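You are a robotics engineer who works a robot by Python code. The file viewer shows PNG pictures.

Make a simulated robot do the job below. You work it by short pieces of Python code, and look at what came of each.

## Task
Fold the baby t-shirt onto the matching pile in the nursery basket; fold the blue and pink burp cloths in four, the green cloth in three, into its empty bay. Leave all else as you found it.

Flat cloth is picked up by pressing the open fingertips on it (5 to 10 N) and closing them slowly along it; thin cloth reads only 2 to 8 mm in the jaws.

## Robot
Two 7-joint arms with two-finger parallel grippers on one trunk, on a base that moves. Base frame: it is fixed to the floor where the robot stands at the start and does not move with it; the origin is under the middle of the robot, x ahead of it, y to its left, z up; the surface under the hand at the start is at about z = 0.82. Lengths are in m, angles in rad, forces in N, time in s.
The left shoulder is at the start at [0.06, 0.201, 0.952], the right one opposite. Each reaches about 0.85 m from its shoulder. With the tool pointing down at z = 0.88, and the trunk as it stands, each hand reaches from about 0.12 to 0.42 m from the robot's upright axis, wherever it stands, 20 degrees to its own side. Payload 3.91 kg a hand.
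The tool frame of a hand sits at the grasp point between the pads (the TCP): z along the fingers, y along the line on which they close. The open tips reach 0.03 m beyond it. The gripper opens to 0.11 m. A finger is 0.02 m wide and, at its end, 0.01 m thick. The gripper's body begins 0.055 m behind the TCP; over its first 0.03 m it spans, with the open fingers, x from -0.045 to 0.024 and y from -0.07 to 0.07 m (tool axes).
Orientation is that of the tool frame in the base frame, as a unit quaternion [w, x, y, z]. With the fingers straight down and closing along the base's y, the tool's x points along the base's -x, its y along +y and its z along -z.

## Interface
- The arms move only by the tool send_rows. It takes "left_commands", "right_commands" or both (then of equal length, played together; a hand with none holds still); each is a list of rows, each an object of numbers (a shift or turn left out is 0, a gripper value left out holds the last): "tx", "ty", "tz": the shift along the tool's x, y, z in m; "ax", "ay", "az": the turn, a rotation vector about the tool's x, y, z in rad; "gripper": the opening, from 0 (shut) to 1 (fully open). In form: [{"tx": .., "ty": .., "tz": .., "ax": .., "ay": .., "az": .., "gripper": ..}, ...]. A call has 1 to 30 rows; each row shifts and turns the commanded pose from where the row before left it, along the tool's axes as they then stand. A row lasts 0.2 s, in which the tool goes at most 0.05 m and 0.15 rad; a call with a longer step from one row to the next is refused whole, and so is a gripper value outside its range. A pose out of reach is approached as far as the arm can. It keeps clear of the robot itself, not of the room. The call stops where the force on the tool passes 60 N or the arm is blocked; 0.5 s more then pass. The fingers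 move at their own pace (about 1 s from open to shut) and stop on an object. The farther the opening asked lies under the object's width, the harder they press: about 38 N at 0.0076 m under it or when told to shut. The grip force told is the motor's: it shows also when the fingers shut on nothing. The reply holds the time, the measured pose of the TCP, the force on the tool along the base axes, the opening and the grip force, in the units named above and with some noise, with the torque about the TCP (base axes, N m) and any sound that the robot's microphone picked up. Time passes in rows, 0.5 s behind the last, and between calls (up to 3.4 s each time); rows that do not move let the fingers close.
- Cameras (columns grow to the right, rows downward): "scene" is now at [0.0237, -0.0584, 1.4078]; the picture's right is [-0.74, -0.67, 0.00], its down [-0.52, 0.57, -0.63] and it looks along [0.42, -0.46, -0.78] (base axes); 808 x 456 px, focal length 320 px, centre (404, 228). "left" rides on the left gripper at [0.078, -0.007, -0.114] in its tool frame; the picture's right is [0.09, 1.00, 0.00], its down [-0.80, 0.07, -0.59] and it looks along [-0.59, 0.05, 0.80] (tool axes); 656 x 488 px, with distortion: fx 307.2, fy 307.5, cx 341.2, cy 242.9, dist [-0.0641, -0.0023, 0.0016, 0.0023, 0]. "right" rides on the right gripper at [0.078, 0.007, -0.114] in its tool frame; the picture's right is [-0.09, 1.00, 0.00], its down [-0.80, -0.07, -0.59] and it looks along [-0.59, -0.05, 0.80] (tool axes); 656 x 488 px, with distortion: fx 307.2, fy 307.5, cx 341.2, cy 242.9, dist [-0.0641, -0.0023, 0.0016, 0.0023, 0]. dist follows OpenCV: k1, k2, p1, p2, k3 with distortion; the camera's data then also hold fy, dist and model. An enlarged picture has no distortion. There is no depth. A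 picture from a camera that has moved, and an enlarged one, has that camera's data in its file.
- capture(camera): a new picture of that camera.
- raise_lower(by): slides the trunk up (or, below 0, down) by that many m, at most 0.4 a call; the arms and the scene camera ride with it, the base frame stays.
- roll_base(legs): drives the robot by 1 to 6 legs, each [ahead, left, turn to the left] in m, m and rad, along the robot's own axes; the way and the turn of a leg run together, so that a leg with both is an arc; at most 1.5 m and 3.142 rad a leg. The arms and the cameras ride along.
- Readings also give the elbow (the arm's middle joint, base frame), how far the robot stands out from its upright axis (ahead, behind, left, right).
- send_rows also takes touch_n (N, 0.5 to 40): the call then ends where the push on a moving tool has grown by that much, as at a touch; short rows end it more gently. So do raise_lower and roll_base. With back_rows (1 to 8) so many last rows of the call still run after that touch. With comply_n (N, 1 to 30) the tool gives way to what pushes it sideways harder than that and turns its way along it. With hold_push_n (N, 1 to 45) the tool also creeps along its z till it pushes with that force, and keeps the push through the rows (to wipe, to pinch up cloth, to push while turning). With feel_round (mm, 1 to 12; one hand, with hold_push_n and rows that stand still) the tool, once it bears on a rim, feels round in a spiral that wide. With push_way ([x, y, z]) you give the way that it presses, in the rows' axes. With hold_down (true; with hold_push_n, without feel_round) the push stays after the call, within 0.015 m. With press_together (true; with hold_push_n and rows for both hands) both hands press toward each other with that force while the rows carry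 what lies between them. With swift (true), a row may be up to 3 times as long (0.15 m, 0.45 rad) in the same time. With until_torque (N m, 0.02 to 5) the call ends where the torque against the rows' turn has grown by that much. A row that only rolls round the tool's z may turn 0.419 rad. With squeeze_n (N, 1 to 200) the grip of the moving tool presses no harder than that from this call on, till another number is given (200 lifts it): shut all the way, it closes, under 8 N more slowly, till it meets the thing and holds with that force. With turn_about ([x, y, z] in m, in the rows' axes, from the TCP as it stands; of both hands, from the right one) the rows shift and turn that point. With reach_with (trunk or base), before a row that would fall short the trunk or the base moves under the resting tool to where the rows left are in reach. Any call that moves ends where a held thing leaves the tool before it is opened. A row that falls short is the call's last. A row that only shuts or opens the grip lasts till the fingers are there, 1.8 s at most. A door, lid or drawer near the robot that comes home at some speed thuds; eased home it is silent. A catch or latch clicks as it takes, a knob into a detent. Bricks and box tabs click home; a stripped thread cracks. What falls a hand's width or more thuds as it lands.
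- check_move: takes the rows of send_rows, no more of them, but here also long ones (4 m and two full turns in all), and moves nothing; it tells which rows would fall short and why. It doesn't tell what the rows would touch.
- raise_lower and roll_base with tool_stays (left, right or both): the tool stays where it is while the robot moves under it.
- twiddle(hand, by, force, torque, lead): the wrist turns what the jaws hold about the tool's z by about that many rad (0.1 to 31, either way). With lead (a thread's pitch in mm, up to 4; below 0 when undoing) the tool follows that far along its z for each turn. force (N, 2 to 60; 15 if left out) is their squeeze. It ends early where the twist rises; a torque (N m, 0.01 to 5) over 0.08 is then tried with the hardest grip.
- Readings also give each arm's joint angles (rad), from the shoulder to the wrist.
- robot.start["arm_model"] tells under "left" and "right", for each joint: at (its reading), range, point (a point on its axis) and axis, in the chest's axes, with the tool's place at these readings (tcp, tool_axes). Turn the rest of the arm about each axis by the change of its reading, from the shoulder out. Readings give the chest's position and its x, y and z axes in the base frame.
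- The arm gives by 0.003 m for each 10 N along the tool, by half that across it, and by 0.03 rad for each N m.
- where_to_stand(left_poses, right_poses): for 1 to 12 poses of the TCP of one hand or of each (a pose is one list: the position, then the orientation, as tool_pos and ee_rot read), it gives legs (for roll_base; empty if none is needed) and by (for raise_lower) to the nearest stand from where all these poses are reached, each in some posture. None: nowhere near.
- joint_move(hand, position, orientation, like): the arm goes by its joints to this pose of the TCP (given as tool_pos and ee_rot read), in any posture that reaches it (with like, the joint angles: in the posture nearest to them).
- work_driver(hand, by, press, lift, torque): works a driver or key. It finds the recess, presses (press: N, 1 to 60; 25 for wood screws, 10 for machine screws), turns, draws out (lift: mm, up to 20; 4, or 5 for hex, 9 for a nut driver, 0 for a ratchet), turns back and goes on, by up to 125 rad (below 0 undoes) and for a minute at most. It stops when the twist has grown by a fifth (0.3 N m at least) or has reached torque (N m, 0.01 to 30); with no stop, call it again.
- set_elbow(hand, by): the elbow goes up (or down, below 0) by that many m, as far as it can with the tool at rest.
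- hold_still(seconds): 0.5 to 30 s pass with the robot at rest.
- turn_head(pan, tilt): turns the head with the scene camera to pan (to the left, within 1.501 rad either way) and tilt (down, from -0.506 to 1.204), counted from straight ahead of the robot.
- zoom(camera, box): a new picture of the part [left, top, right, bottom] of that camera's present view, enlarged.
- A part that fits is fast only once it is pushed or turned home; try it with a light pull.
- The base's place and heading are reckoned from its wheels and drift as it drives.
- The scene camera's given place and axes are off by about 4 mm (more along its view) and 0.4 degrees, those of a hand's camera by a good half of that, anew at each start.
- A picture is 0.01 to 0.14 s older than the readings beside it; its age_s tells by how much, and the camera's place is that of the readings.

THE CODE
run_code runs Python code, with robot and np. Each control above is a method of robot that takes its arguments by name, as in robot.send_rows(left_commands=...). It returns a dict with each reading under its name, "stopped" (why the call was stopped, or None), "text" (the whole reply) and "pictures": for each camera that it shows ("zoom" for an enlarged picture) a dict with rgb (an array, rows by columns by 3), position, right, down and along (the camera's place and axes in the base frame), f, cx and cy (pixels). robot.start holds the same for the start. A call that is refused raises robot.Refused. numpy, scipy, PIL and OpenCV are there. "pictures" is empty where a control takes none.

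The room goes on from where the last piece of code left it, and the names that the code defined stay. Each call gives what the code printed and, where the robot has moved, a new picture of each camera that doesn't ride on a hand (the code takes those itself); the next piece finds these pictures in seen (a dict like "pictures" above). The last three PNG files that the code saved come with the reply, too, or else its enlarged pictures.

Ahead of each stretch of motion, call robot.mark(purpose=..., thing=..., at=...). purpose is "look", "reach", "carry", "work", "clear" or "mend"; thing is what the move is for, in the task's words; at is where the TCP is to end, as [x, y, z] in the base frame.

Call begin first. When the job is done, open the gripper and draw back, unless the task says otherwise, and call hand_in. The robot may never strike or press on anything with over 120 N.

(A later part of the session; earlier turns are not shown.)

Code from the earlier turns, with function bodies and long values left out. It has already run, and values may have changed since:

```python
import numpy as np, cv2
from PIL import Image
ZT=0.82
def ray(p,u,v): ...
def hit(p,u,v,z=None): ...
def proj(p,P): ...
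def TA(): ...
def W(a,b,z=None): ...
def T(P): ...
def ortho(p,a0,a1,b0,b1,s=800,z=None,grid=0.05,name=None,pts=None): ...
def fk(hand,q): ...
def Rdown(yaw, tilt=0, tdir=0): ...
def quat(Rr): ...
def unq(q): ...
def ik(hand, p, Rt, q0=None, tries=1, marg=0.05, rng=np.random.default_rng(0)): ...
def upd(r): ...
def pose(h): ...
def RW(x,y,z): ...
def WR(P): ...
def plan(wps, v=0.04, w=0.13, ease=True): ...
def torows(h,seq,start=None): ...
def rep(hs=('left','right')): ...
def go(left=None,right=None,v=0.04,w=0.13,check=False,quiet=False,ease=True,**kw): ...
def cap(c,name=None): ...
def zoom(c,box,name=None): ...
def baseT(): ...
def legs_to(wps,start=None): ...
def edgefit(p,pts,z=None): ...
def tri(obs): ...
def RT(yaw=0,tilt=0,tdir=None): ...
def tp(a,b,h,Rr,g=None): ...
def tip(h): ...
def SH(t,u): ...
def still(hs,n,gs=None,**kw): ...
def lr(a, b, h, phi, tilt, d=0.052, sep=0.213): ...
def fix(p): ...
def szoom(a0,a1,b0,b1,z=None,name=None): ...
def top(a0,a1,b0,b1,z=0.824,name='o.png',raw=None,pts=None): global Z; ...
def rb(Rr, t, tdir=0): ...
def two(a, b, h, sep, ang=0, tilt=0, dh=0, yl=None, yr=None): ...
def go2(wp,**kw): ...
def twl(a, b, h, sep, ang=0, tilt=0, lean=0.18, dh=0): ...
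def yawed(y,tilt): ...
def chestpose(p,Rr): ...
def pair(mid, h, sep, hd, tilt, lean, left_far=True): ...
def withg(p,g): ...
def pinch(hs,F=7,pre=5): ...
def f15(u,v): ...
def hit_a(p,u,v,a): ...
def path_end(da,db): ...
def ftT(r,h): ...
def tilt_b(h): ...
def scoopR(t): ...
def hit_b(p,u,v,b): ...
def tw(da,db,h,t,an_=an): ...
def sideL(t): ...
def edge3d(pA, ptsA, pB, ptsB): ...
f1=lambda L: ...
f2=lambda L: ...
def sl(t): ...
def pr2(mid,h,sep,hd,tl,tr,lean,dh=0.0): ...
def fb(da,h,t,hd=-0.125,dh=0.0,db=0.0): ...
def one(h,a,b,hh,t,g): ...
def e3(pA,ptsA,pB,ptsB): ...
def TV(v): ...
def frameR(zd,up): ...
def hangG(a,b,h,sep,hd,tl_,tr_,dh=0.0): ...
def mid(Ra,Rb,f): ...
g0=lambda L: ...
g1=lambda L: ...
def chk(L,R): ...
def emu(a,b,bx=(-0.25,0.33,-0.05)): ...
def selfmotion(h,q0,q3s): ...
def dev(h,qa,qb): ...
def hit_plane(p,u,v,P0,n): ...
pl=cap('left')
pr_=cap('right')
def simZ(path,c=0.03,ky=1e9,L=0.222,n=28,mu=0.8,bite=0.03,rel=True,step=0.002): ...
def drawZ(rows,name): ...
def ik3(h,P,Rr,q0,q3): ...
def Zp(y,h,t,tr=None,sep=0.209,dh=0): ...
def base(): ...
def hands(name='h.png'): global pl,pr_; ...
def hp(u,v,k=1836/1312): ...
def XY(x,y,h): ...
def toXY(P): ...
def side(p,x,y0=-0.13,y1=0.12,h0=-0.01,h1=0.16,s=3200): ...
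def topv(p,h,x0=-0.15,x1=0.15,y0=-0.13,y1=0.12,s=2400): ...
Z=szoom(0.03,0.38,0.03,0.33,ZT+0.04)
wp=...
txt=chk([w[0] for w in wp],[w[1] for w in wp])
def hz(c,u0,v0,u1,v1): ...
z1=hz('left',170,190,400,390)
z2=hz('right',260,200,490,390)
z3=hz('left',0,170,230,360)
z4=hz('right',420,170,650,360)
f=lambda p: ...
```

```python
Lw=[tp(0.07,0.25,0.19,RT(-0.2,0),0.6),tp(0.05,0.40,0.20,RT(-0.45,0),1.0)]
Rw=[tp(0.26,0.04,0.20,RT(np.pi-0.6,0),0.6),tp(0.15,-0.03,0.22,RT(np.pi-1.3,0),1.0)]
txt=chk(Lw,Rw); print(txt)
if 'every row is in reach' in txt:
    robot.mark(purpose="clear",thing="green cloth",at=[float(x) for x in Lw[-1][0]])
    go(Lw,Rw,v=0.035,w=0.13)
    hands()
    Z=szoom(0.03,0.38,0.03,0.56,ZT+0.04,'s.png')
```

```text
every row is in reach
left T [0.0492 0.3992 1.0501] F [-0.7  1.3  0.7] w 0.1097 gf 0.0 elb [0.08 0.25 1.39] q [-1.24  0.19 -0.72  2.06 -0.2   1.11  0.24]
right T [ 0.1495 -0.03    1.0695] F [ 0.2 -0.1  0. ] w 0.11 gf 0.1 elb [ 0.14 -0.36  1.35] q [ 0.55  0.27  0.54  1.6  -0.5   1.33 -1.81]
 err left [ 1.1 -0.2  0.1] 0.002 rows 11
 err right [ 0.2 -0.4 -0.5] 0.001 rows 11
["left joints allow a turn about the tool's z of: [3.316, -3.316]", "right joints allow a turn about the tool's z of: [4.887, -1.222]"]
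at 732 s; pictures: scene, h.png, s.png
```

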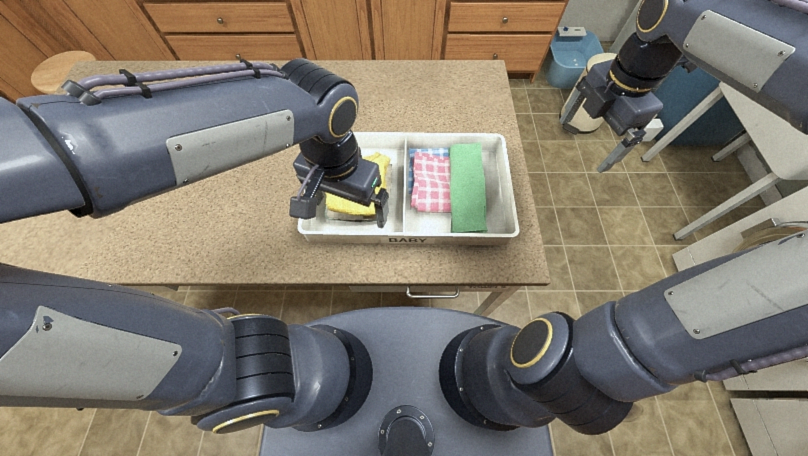

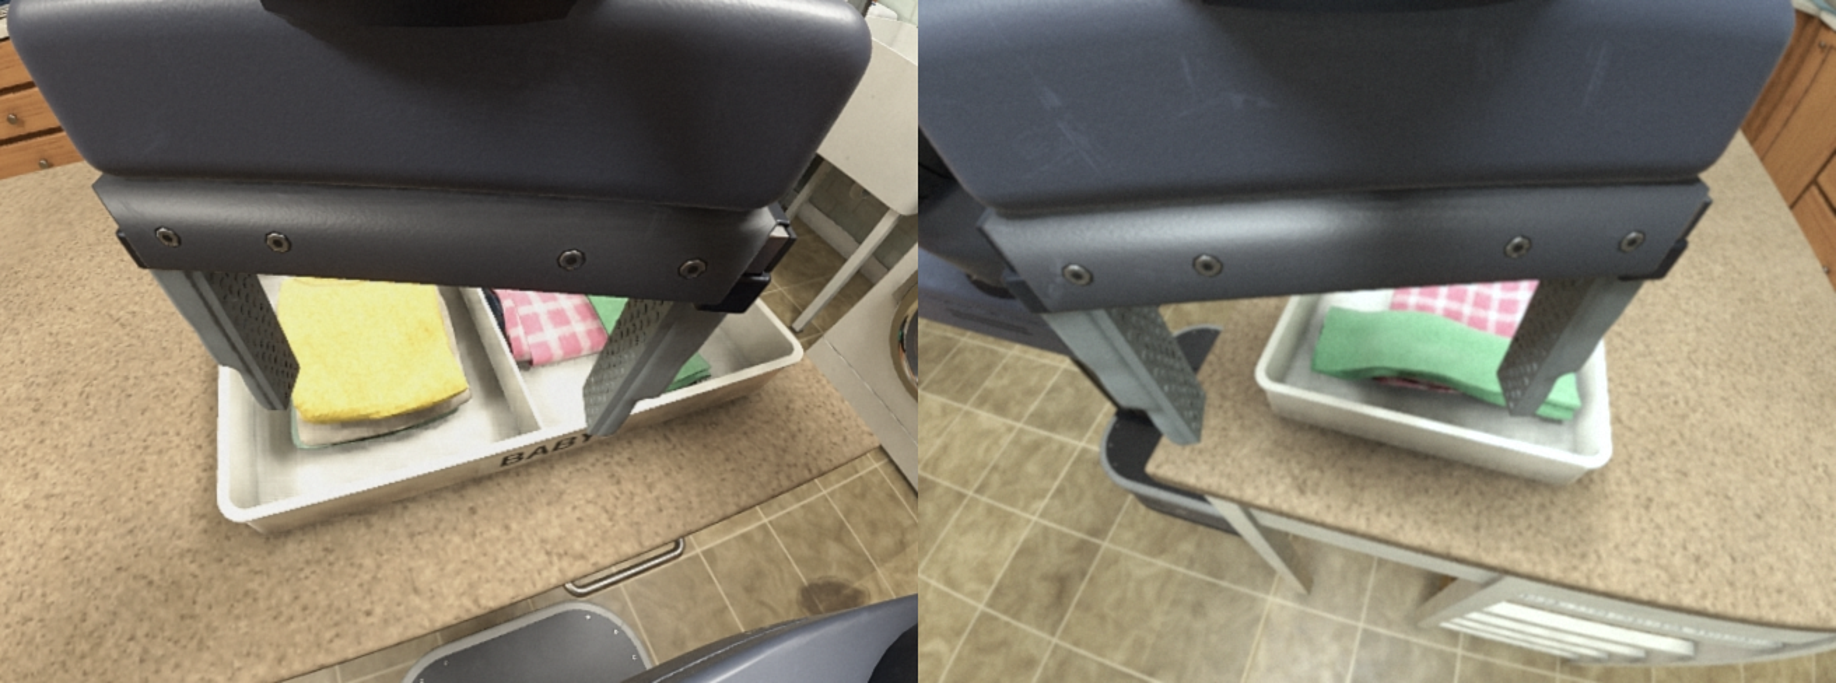

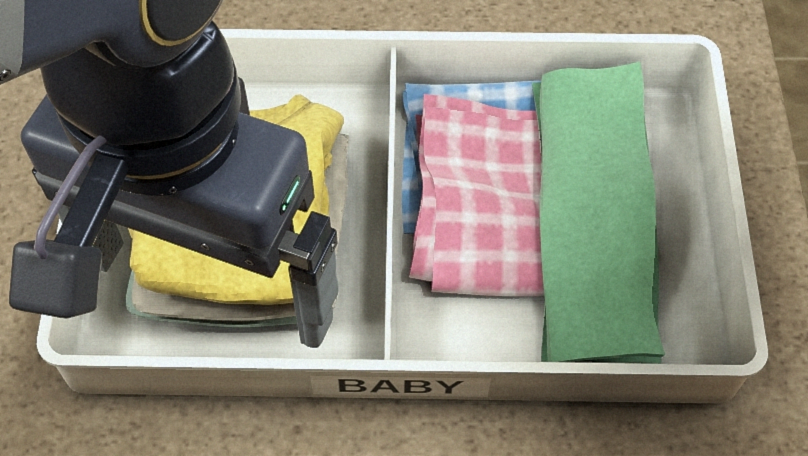

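```python
z1=hz('left',320,190,470,300); z2=hz('right',250,180,500,340)
f=lambda p:np.array(Image.fromarray(p['rgb'][::-1,::-1]).resize((860,600)))
Image.fromarray(np.hstack([f(z1),f(z2)])).save('z.png')
Z=szoom(0.05,0.36,0.05,0.30,ZT+0.03,'s.png')
Image.fromarray(topv(Z,0.035,y0=-0.14,y1=0.14)).save('o.png')
```

```text
at 732 s; pictures: z.png, s.png, o.png
```

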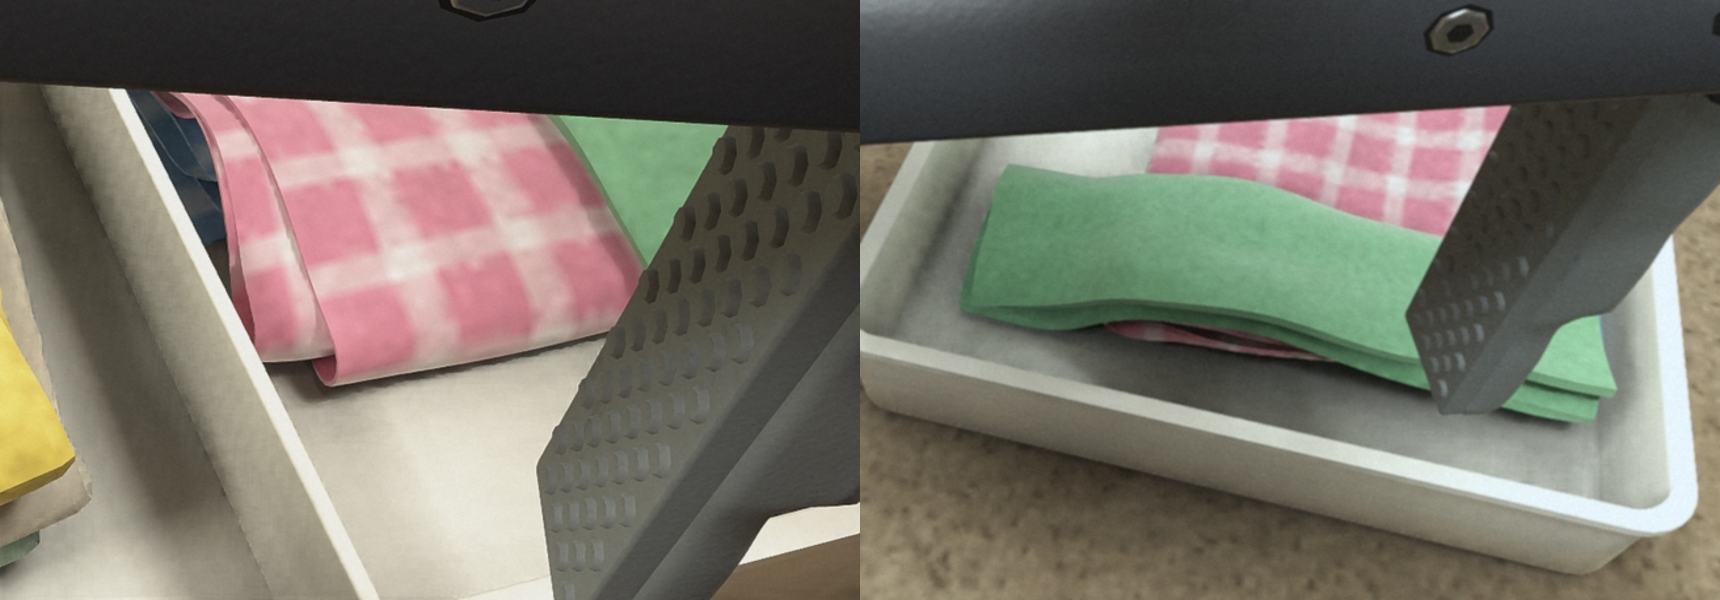

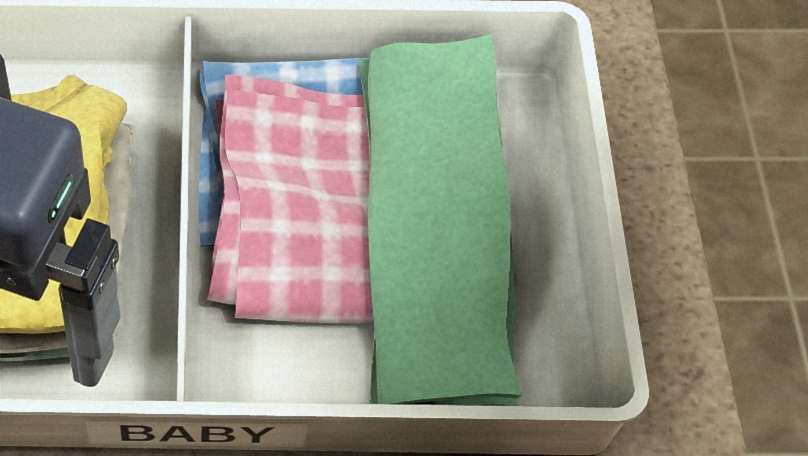

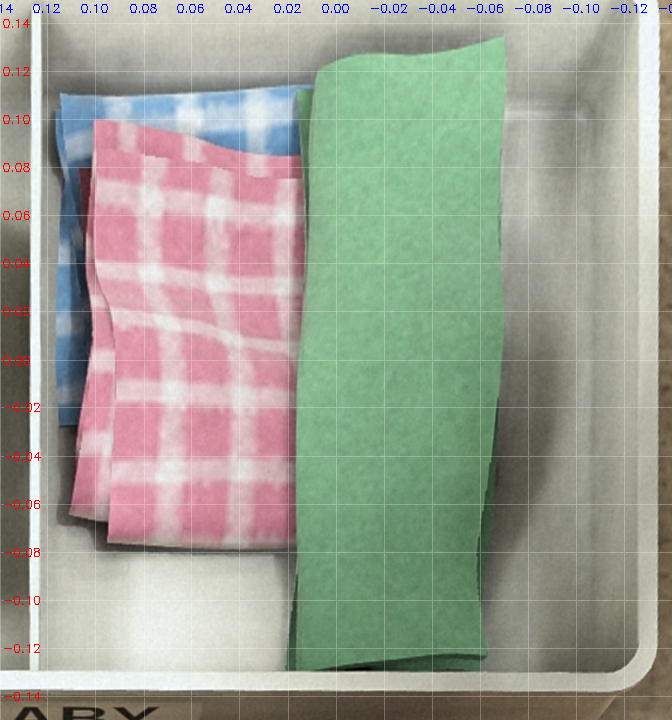

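```python
def sidey(p,y,x0=-0.15,x1=0.15,h0=-0.02,h1=0.09,s=4000):
    hh=h1-(np.arange(int((h1-h0)*s))+.5)/s; xx=x0+(np.arange(int((x1-x0)*s))+.5)/s
    O=XY(0,y,0); P=O+xx[None,:,None]*(XY(1,y,0)-O)+hh[:,None,None]*np.array([0,0,1.])
    uv=proj(p,P).astype(np.float32); im=cv2.remap(np.ascontiguousarray(p['rgb']),uv[...,0],uv[...,1],cv2.INTER_CUBIC); ov=im.copy()
    for x in np.arange(np.ceil(x0/0.02)*0.02,x1,0.02):
        u=int((x-x0)*s); cv2.line(ov,(u,0),(u,im.shape[0]),(255,255,255),1); [cv2.putText(k,'%.2f'%x,(u-15,12),0,0.4,(0,0,255),1) for k in (im,ov)]
    for h in np.arange(0,h1,0.01):
        v=int((h1-h)*s); cv2.line(ov,(0,v),(im.shape[1],v),(255,255,255),1); [cv2.putText(k,'%.2f'%h,(2,v+4),0,0.4,(255,0,0),1) for k in (im,ov)]
    return cv2.addWeighted(ov,0.25,im,0.75,0)
Image.fromarray(np.vstack([sidey(z2,-0.064),sidey(z2,0.012)])).save('o.png')
```

```text
at 732 s; pictures: o.png
```

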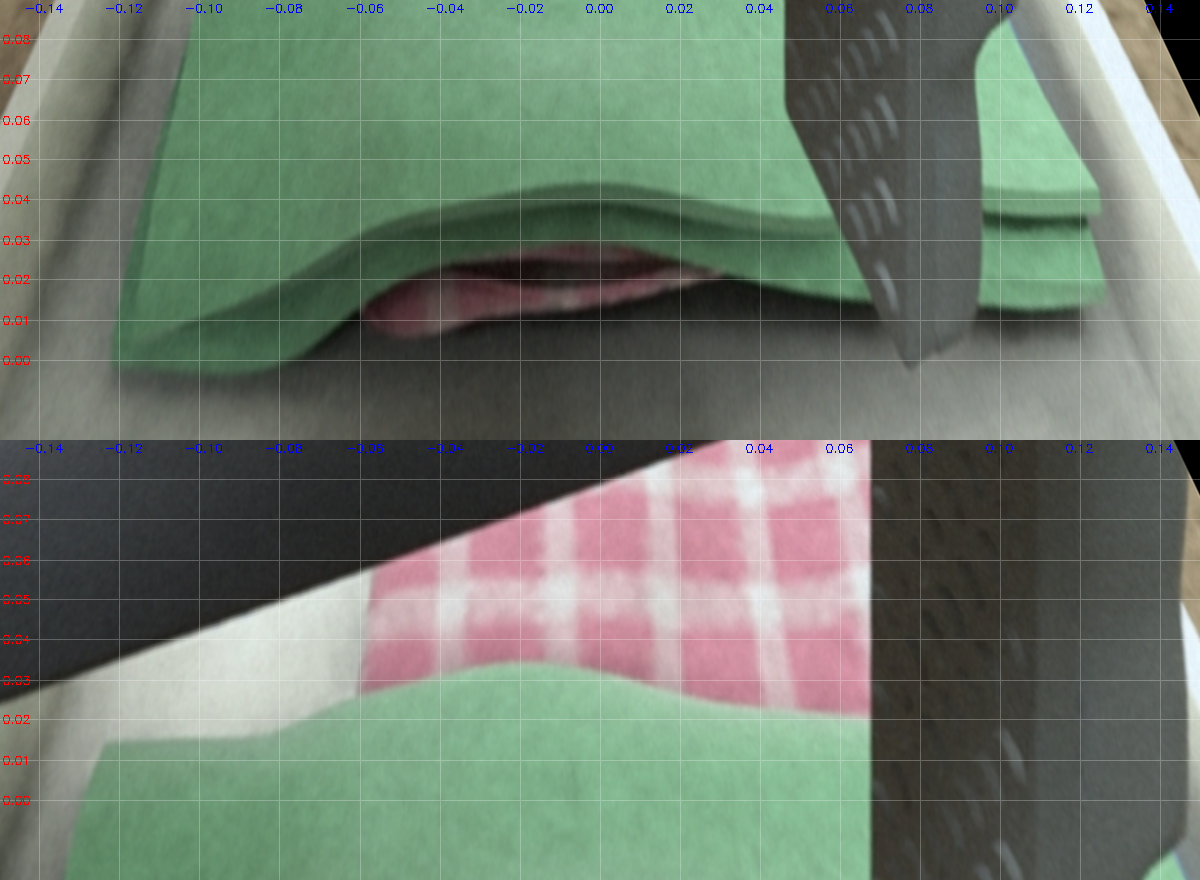

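Request:
hand_in()

```text
Handed in.
```

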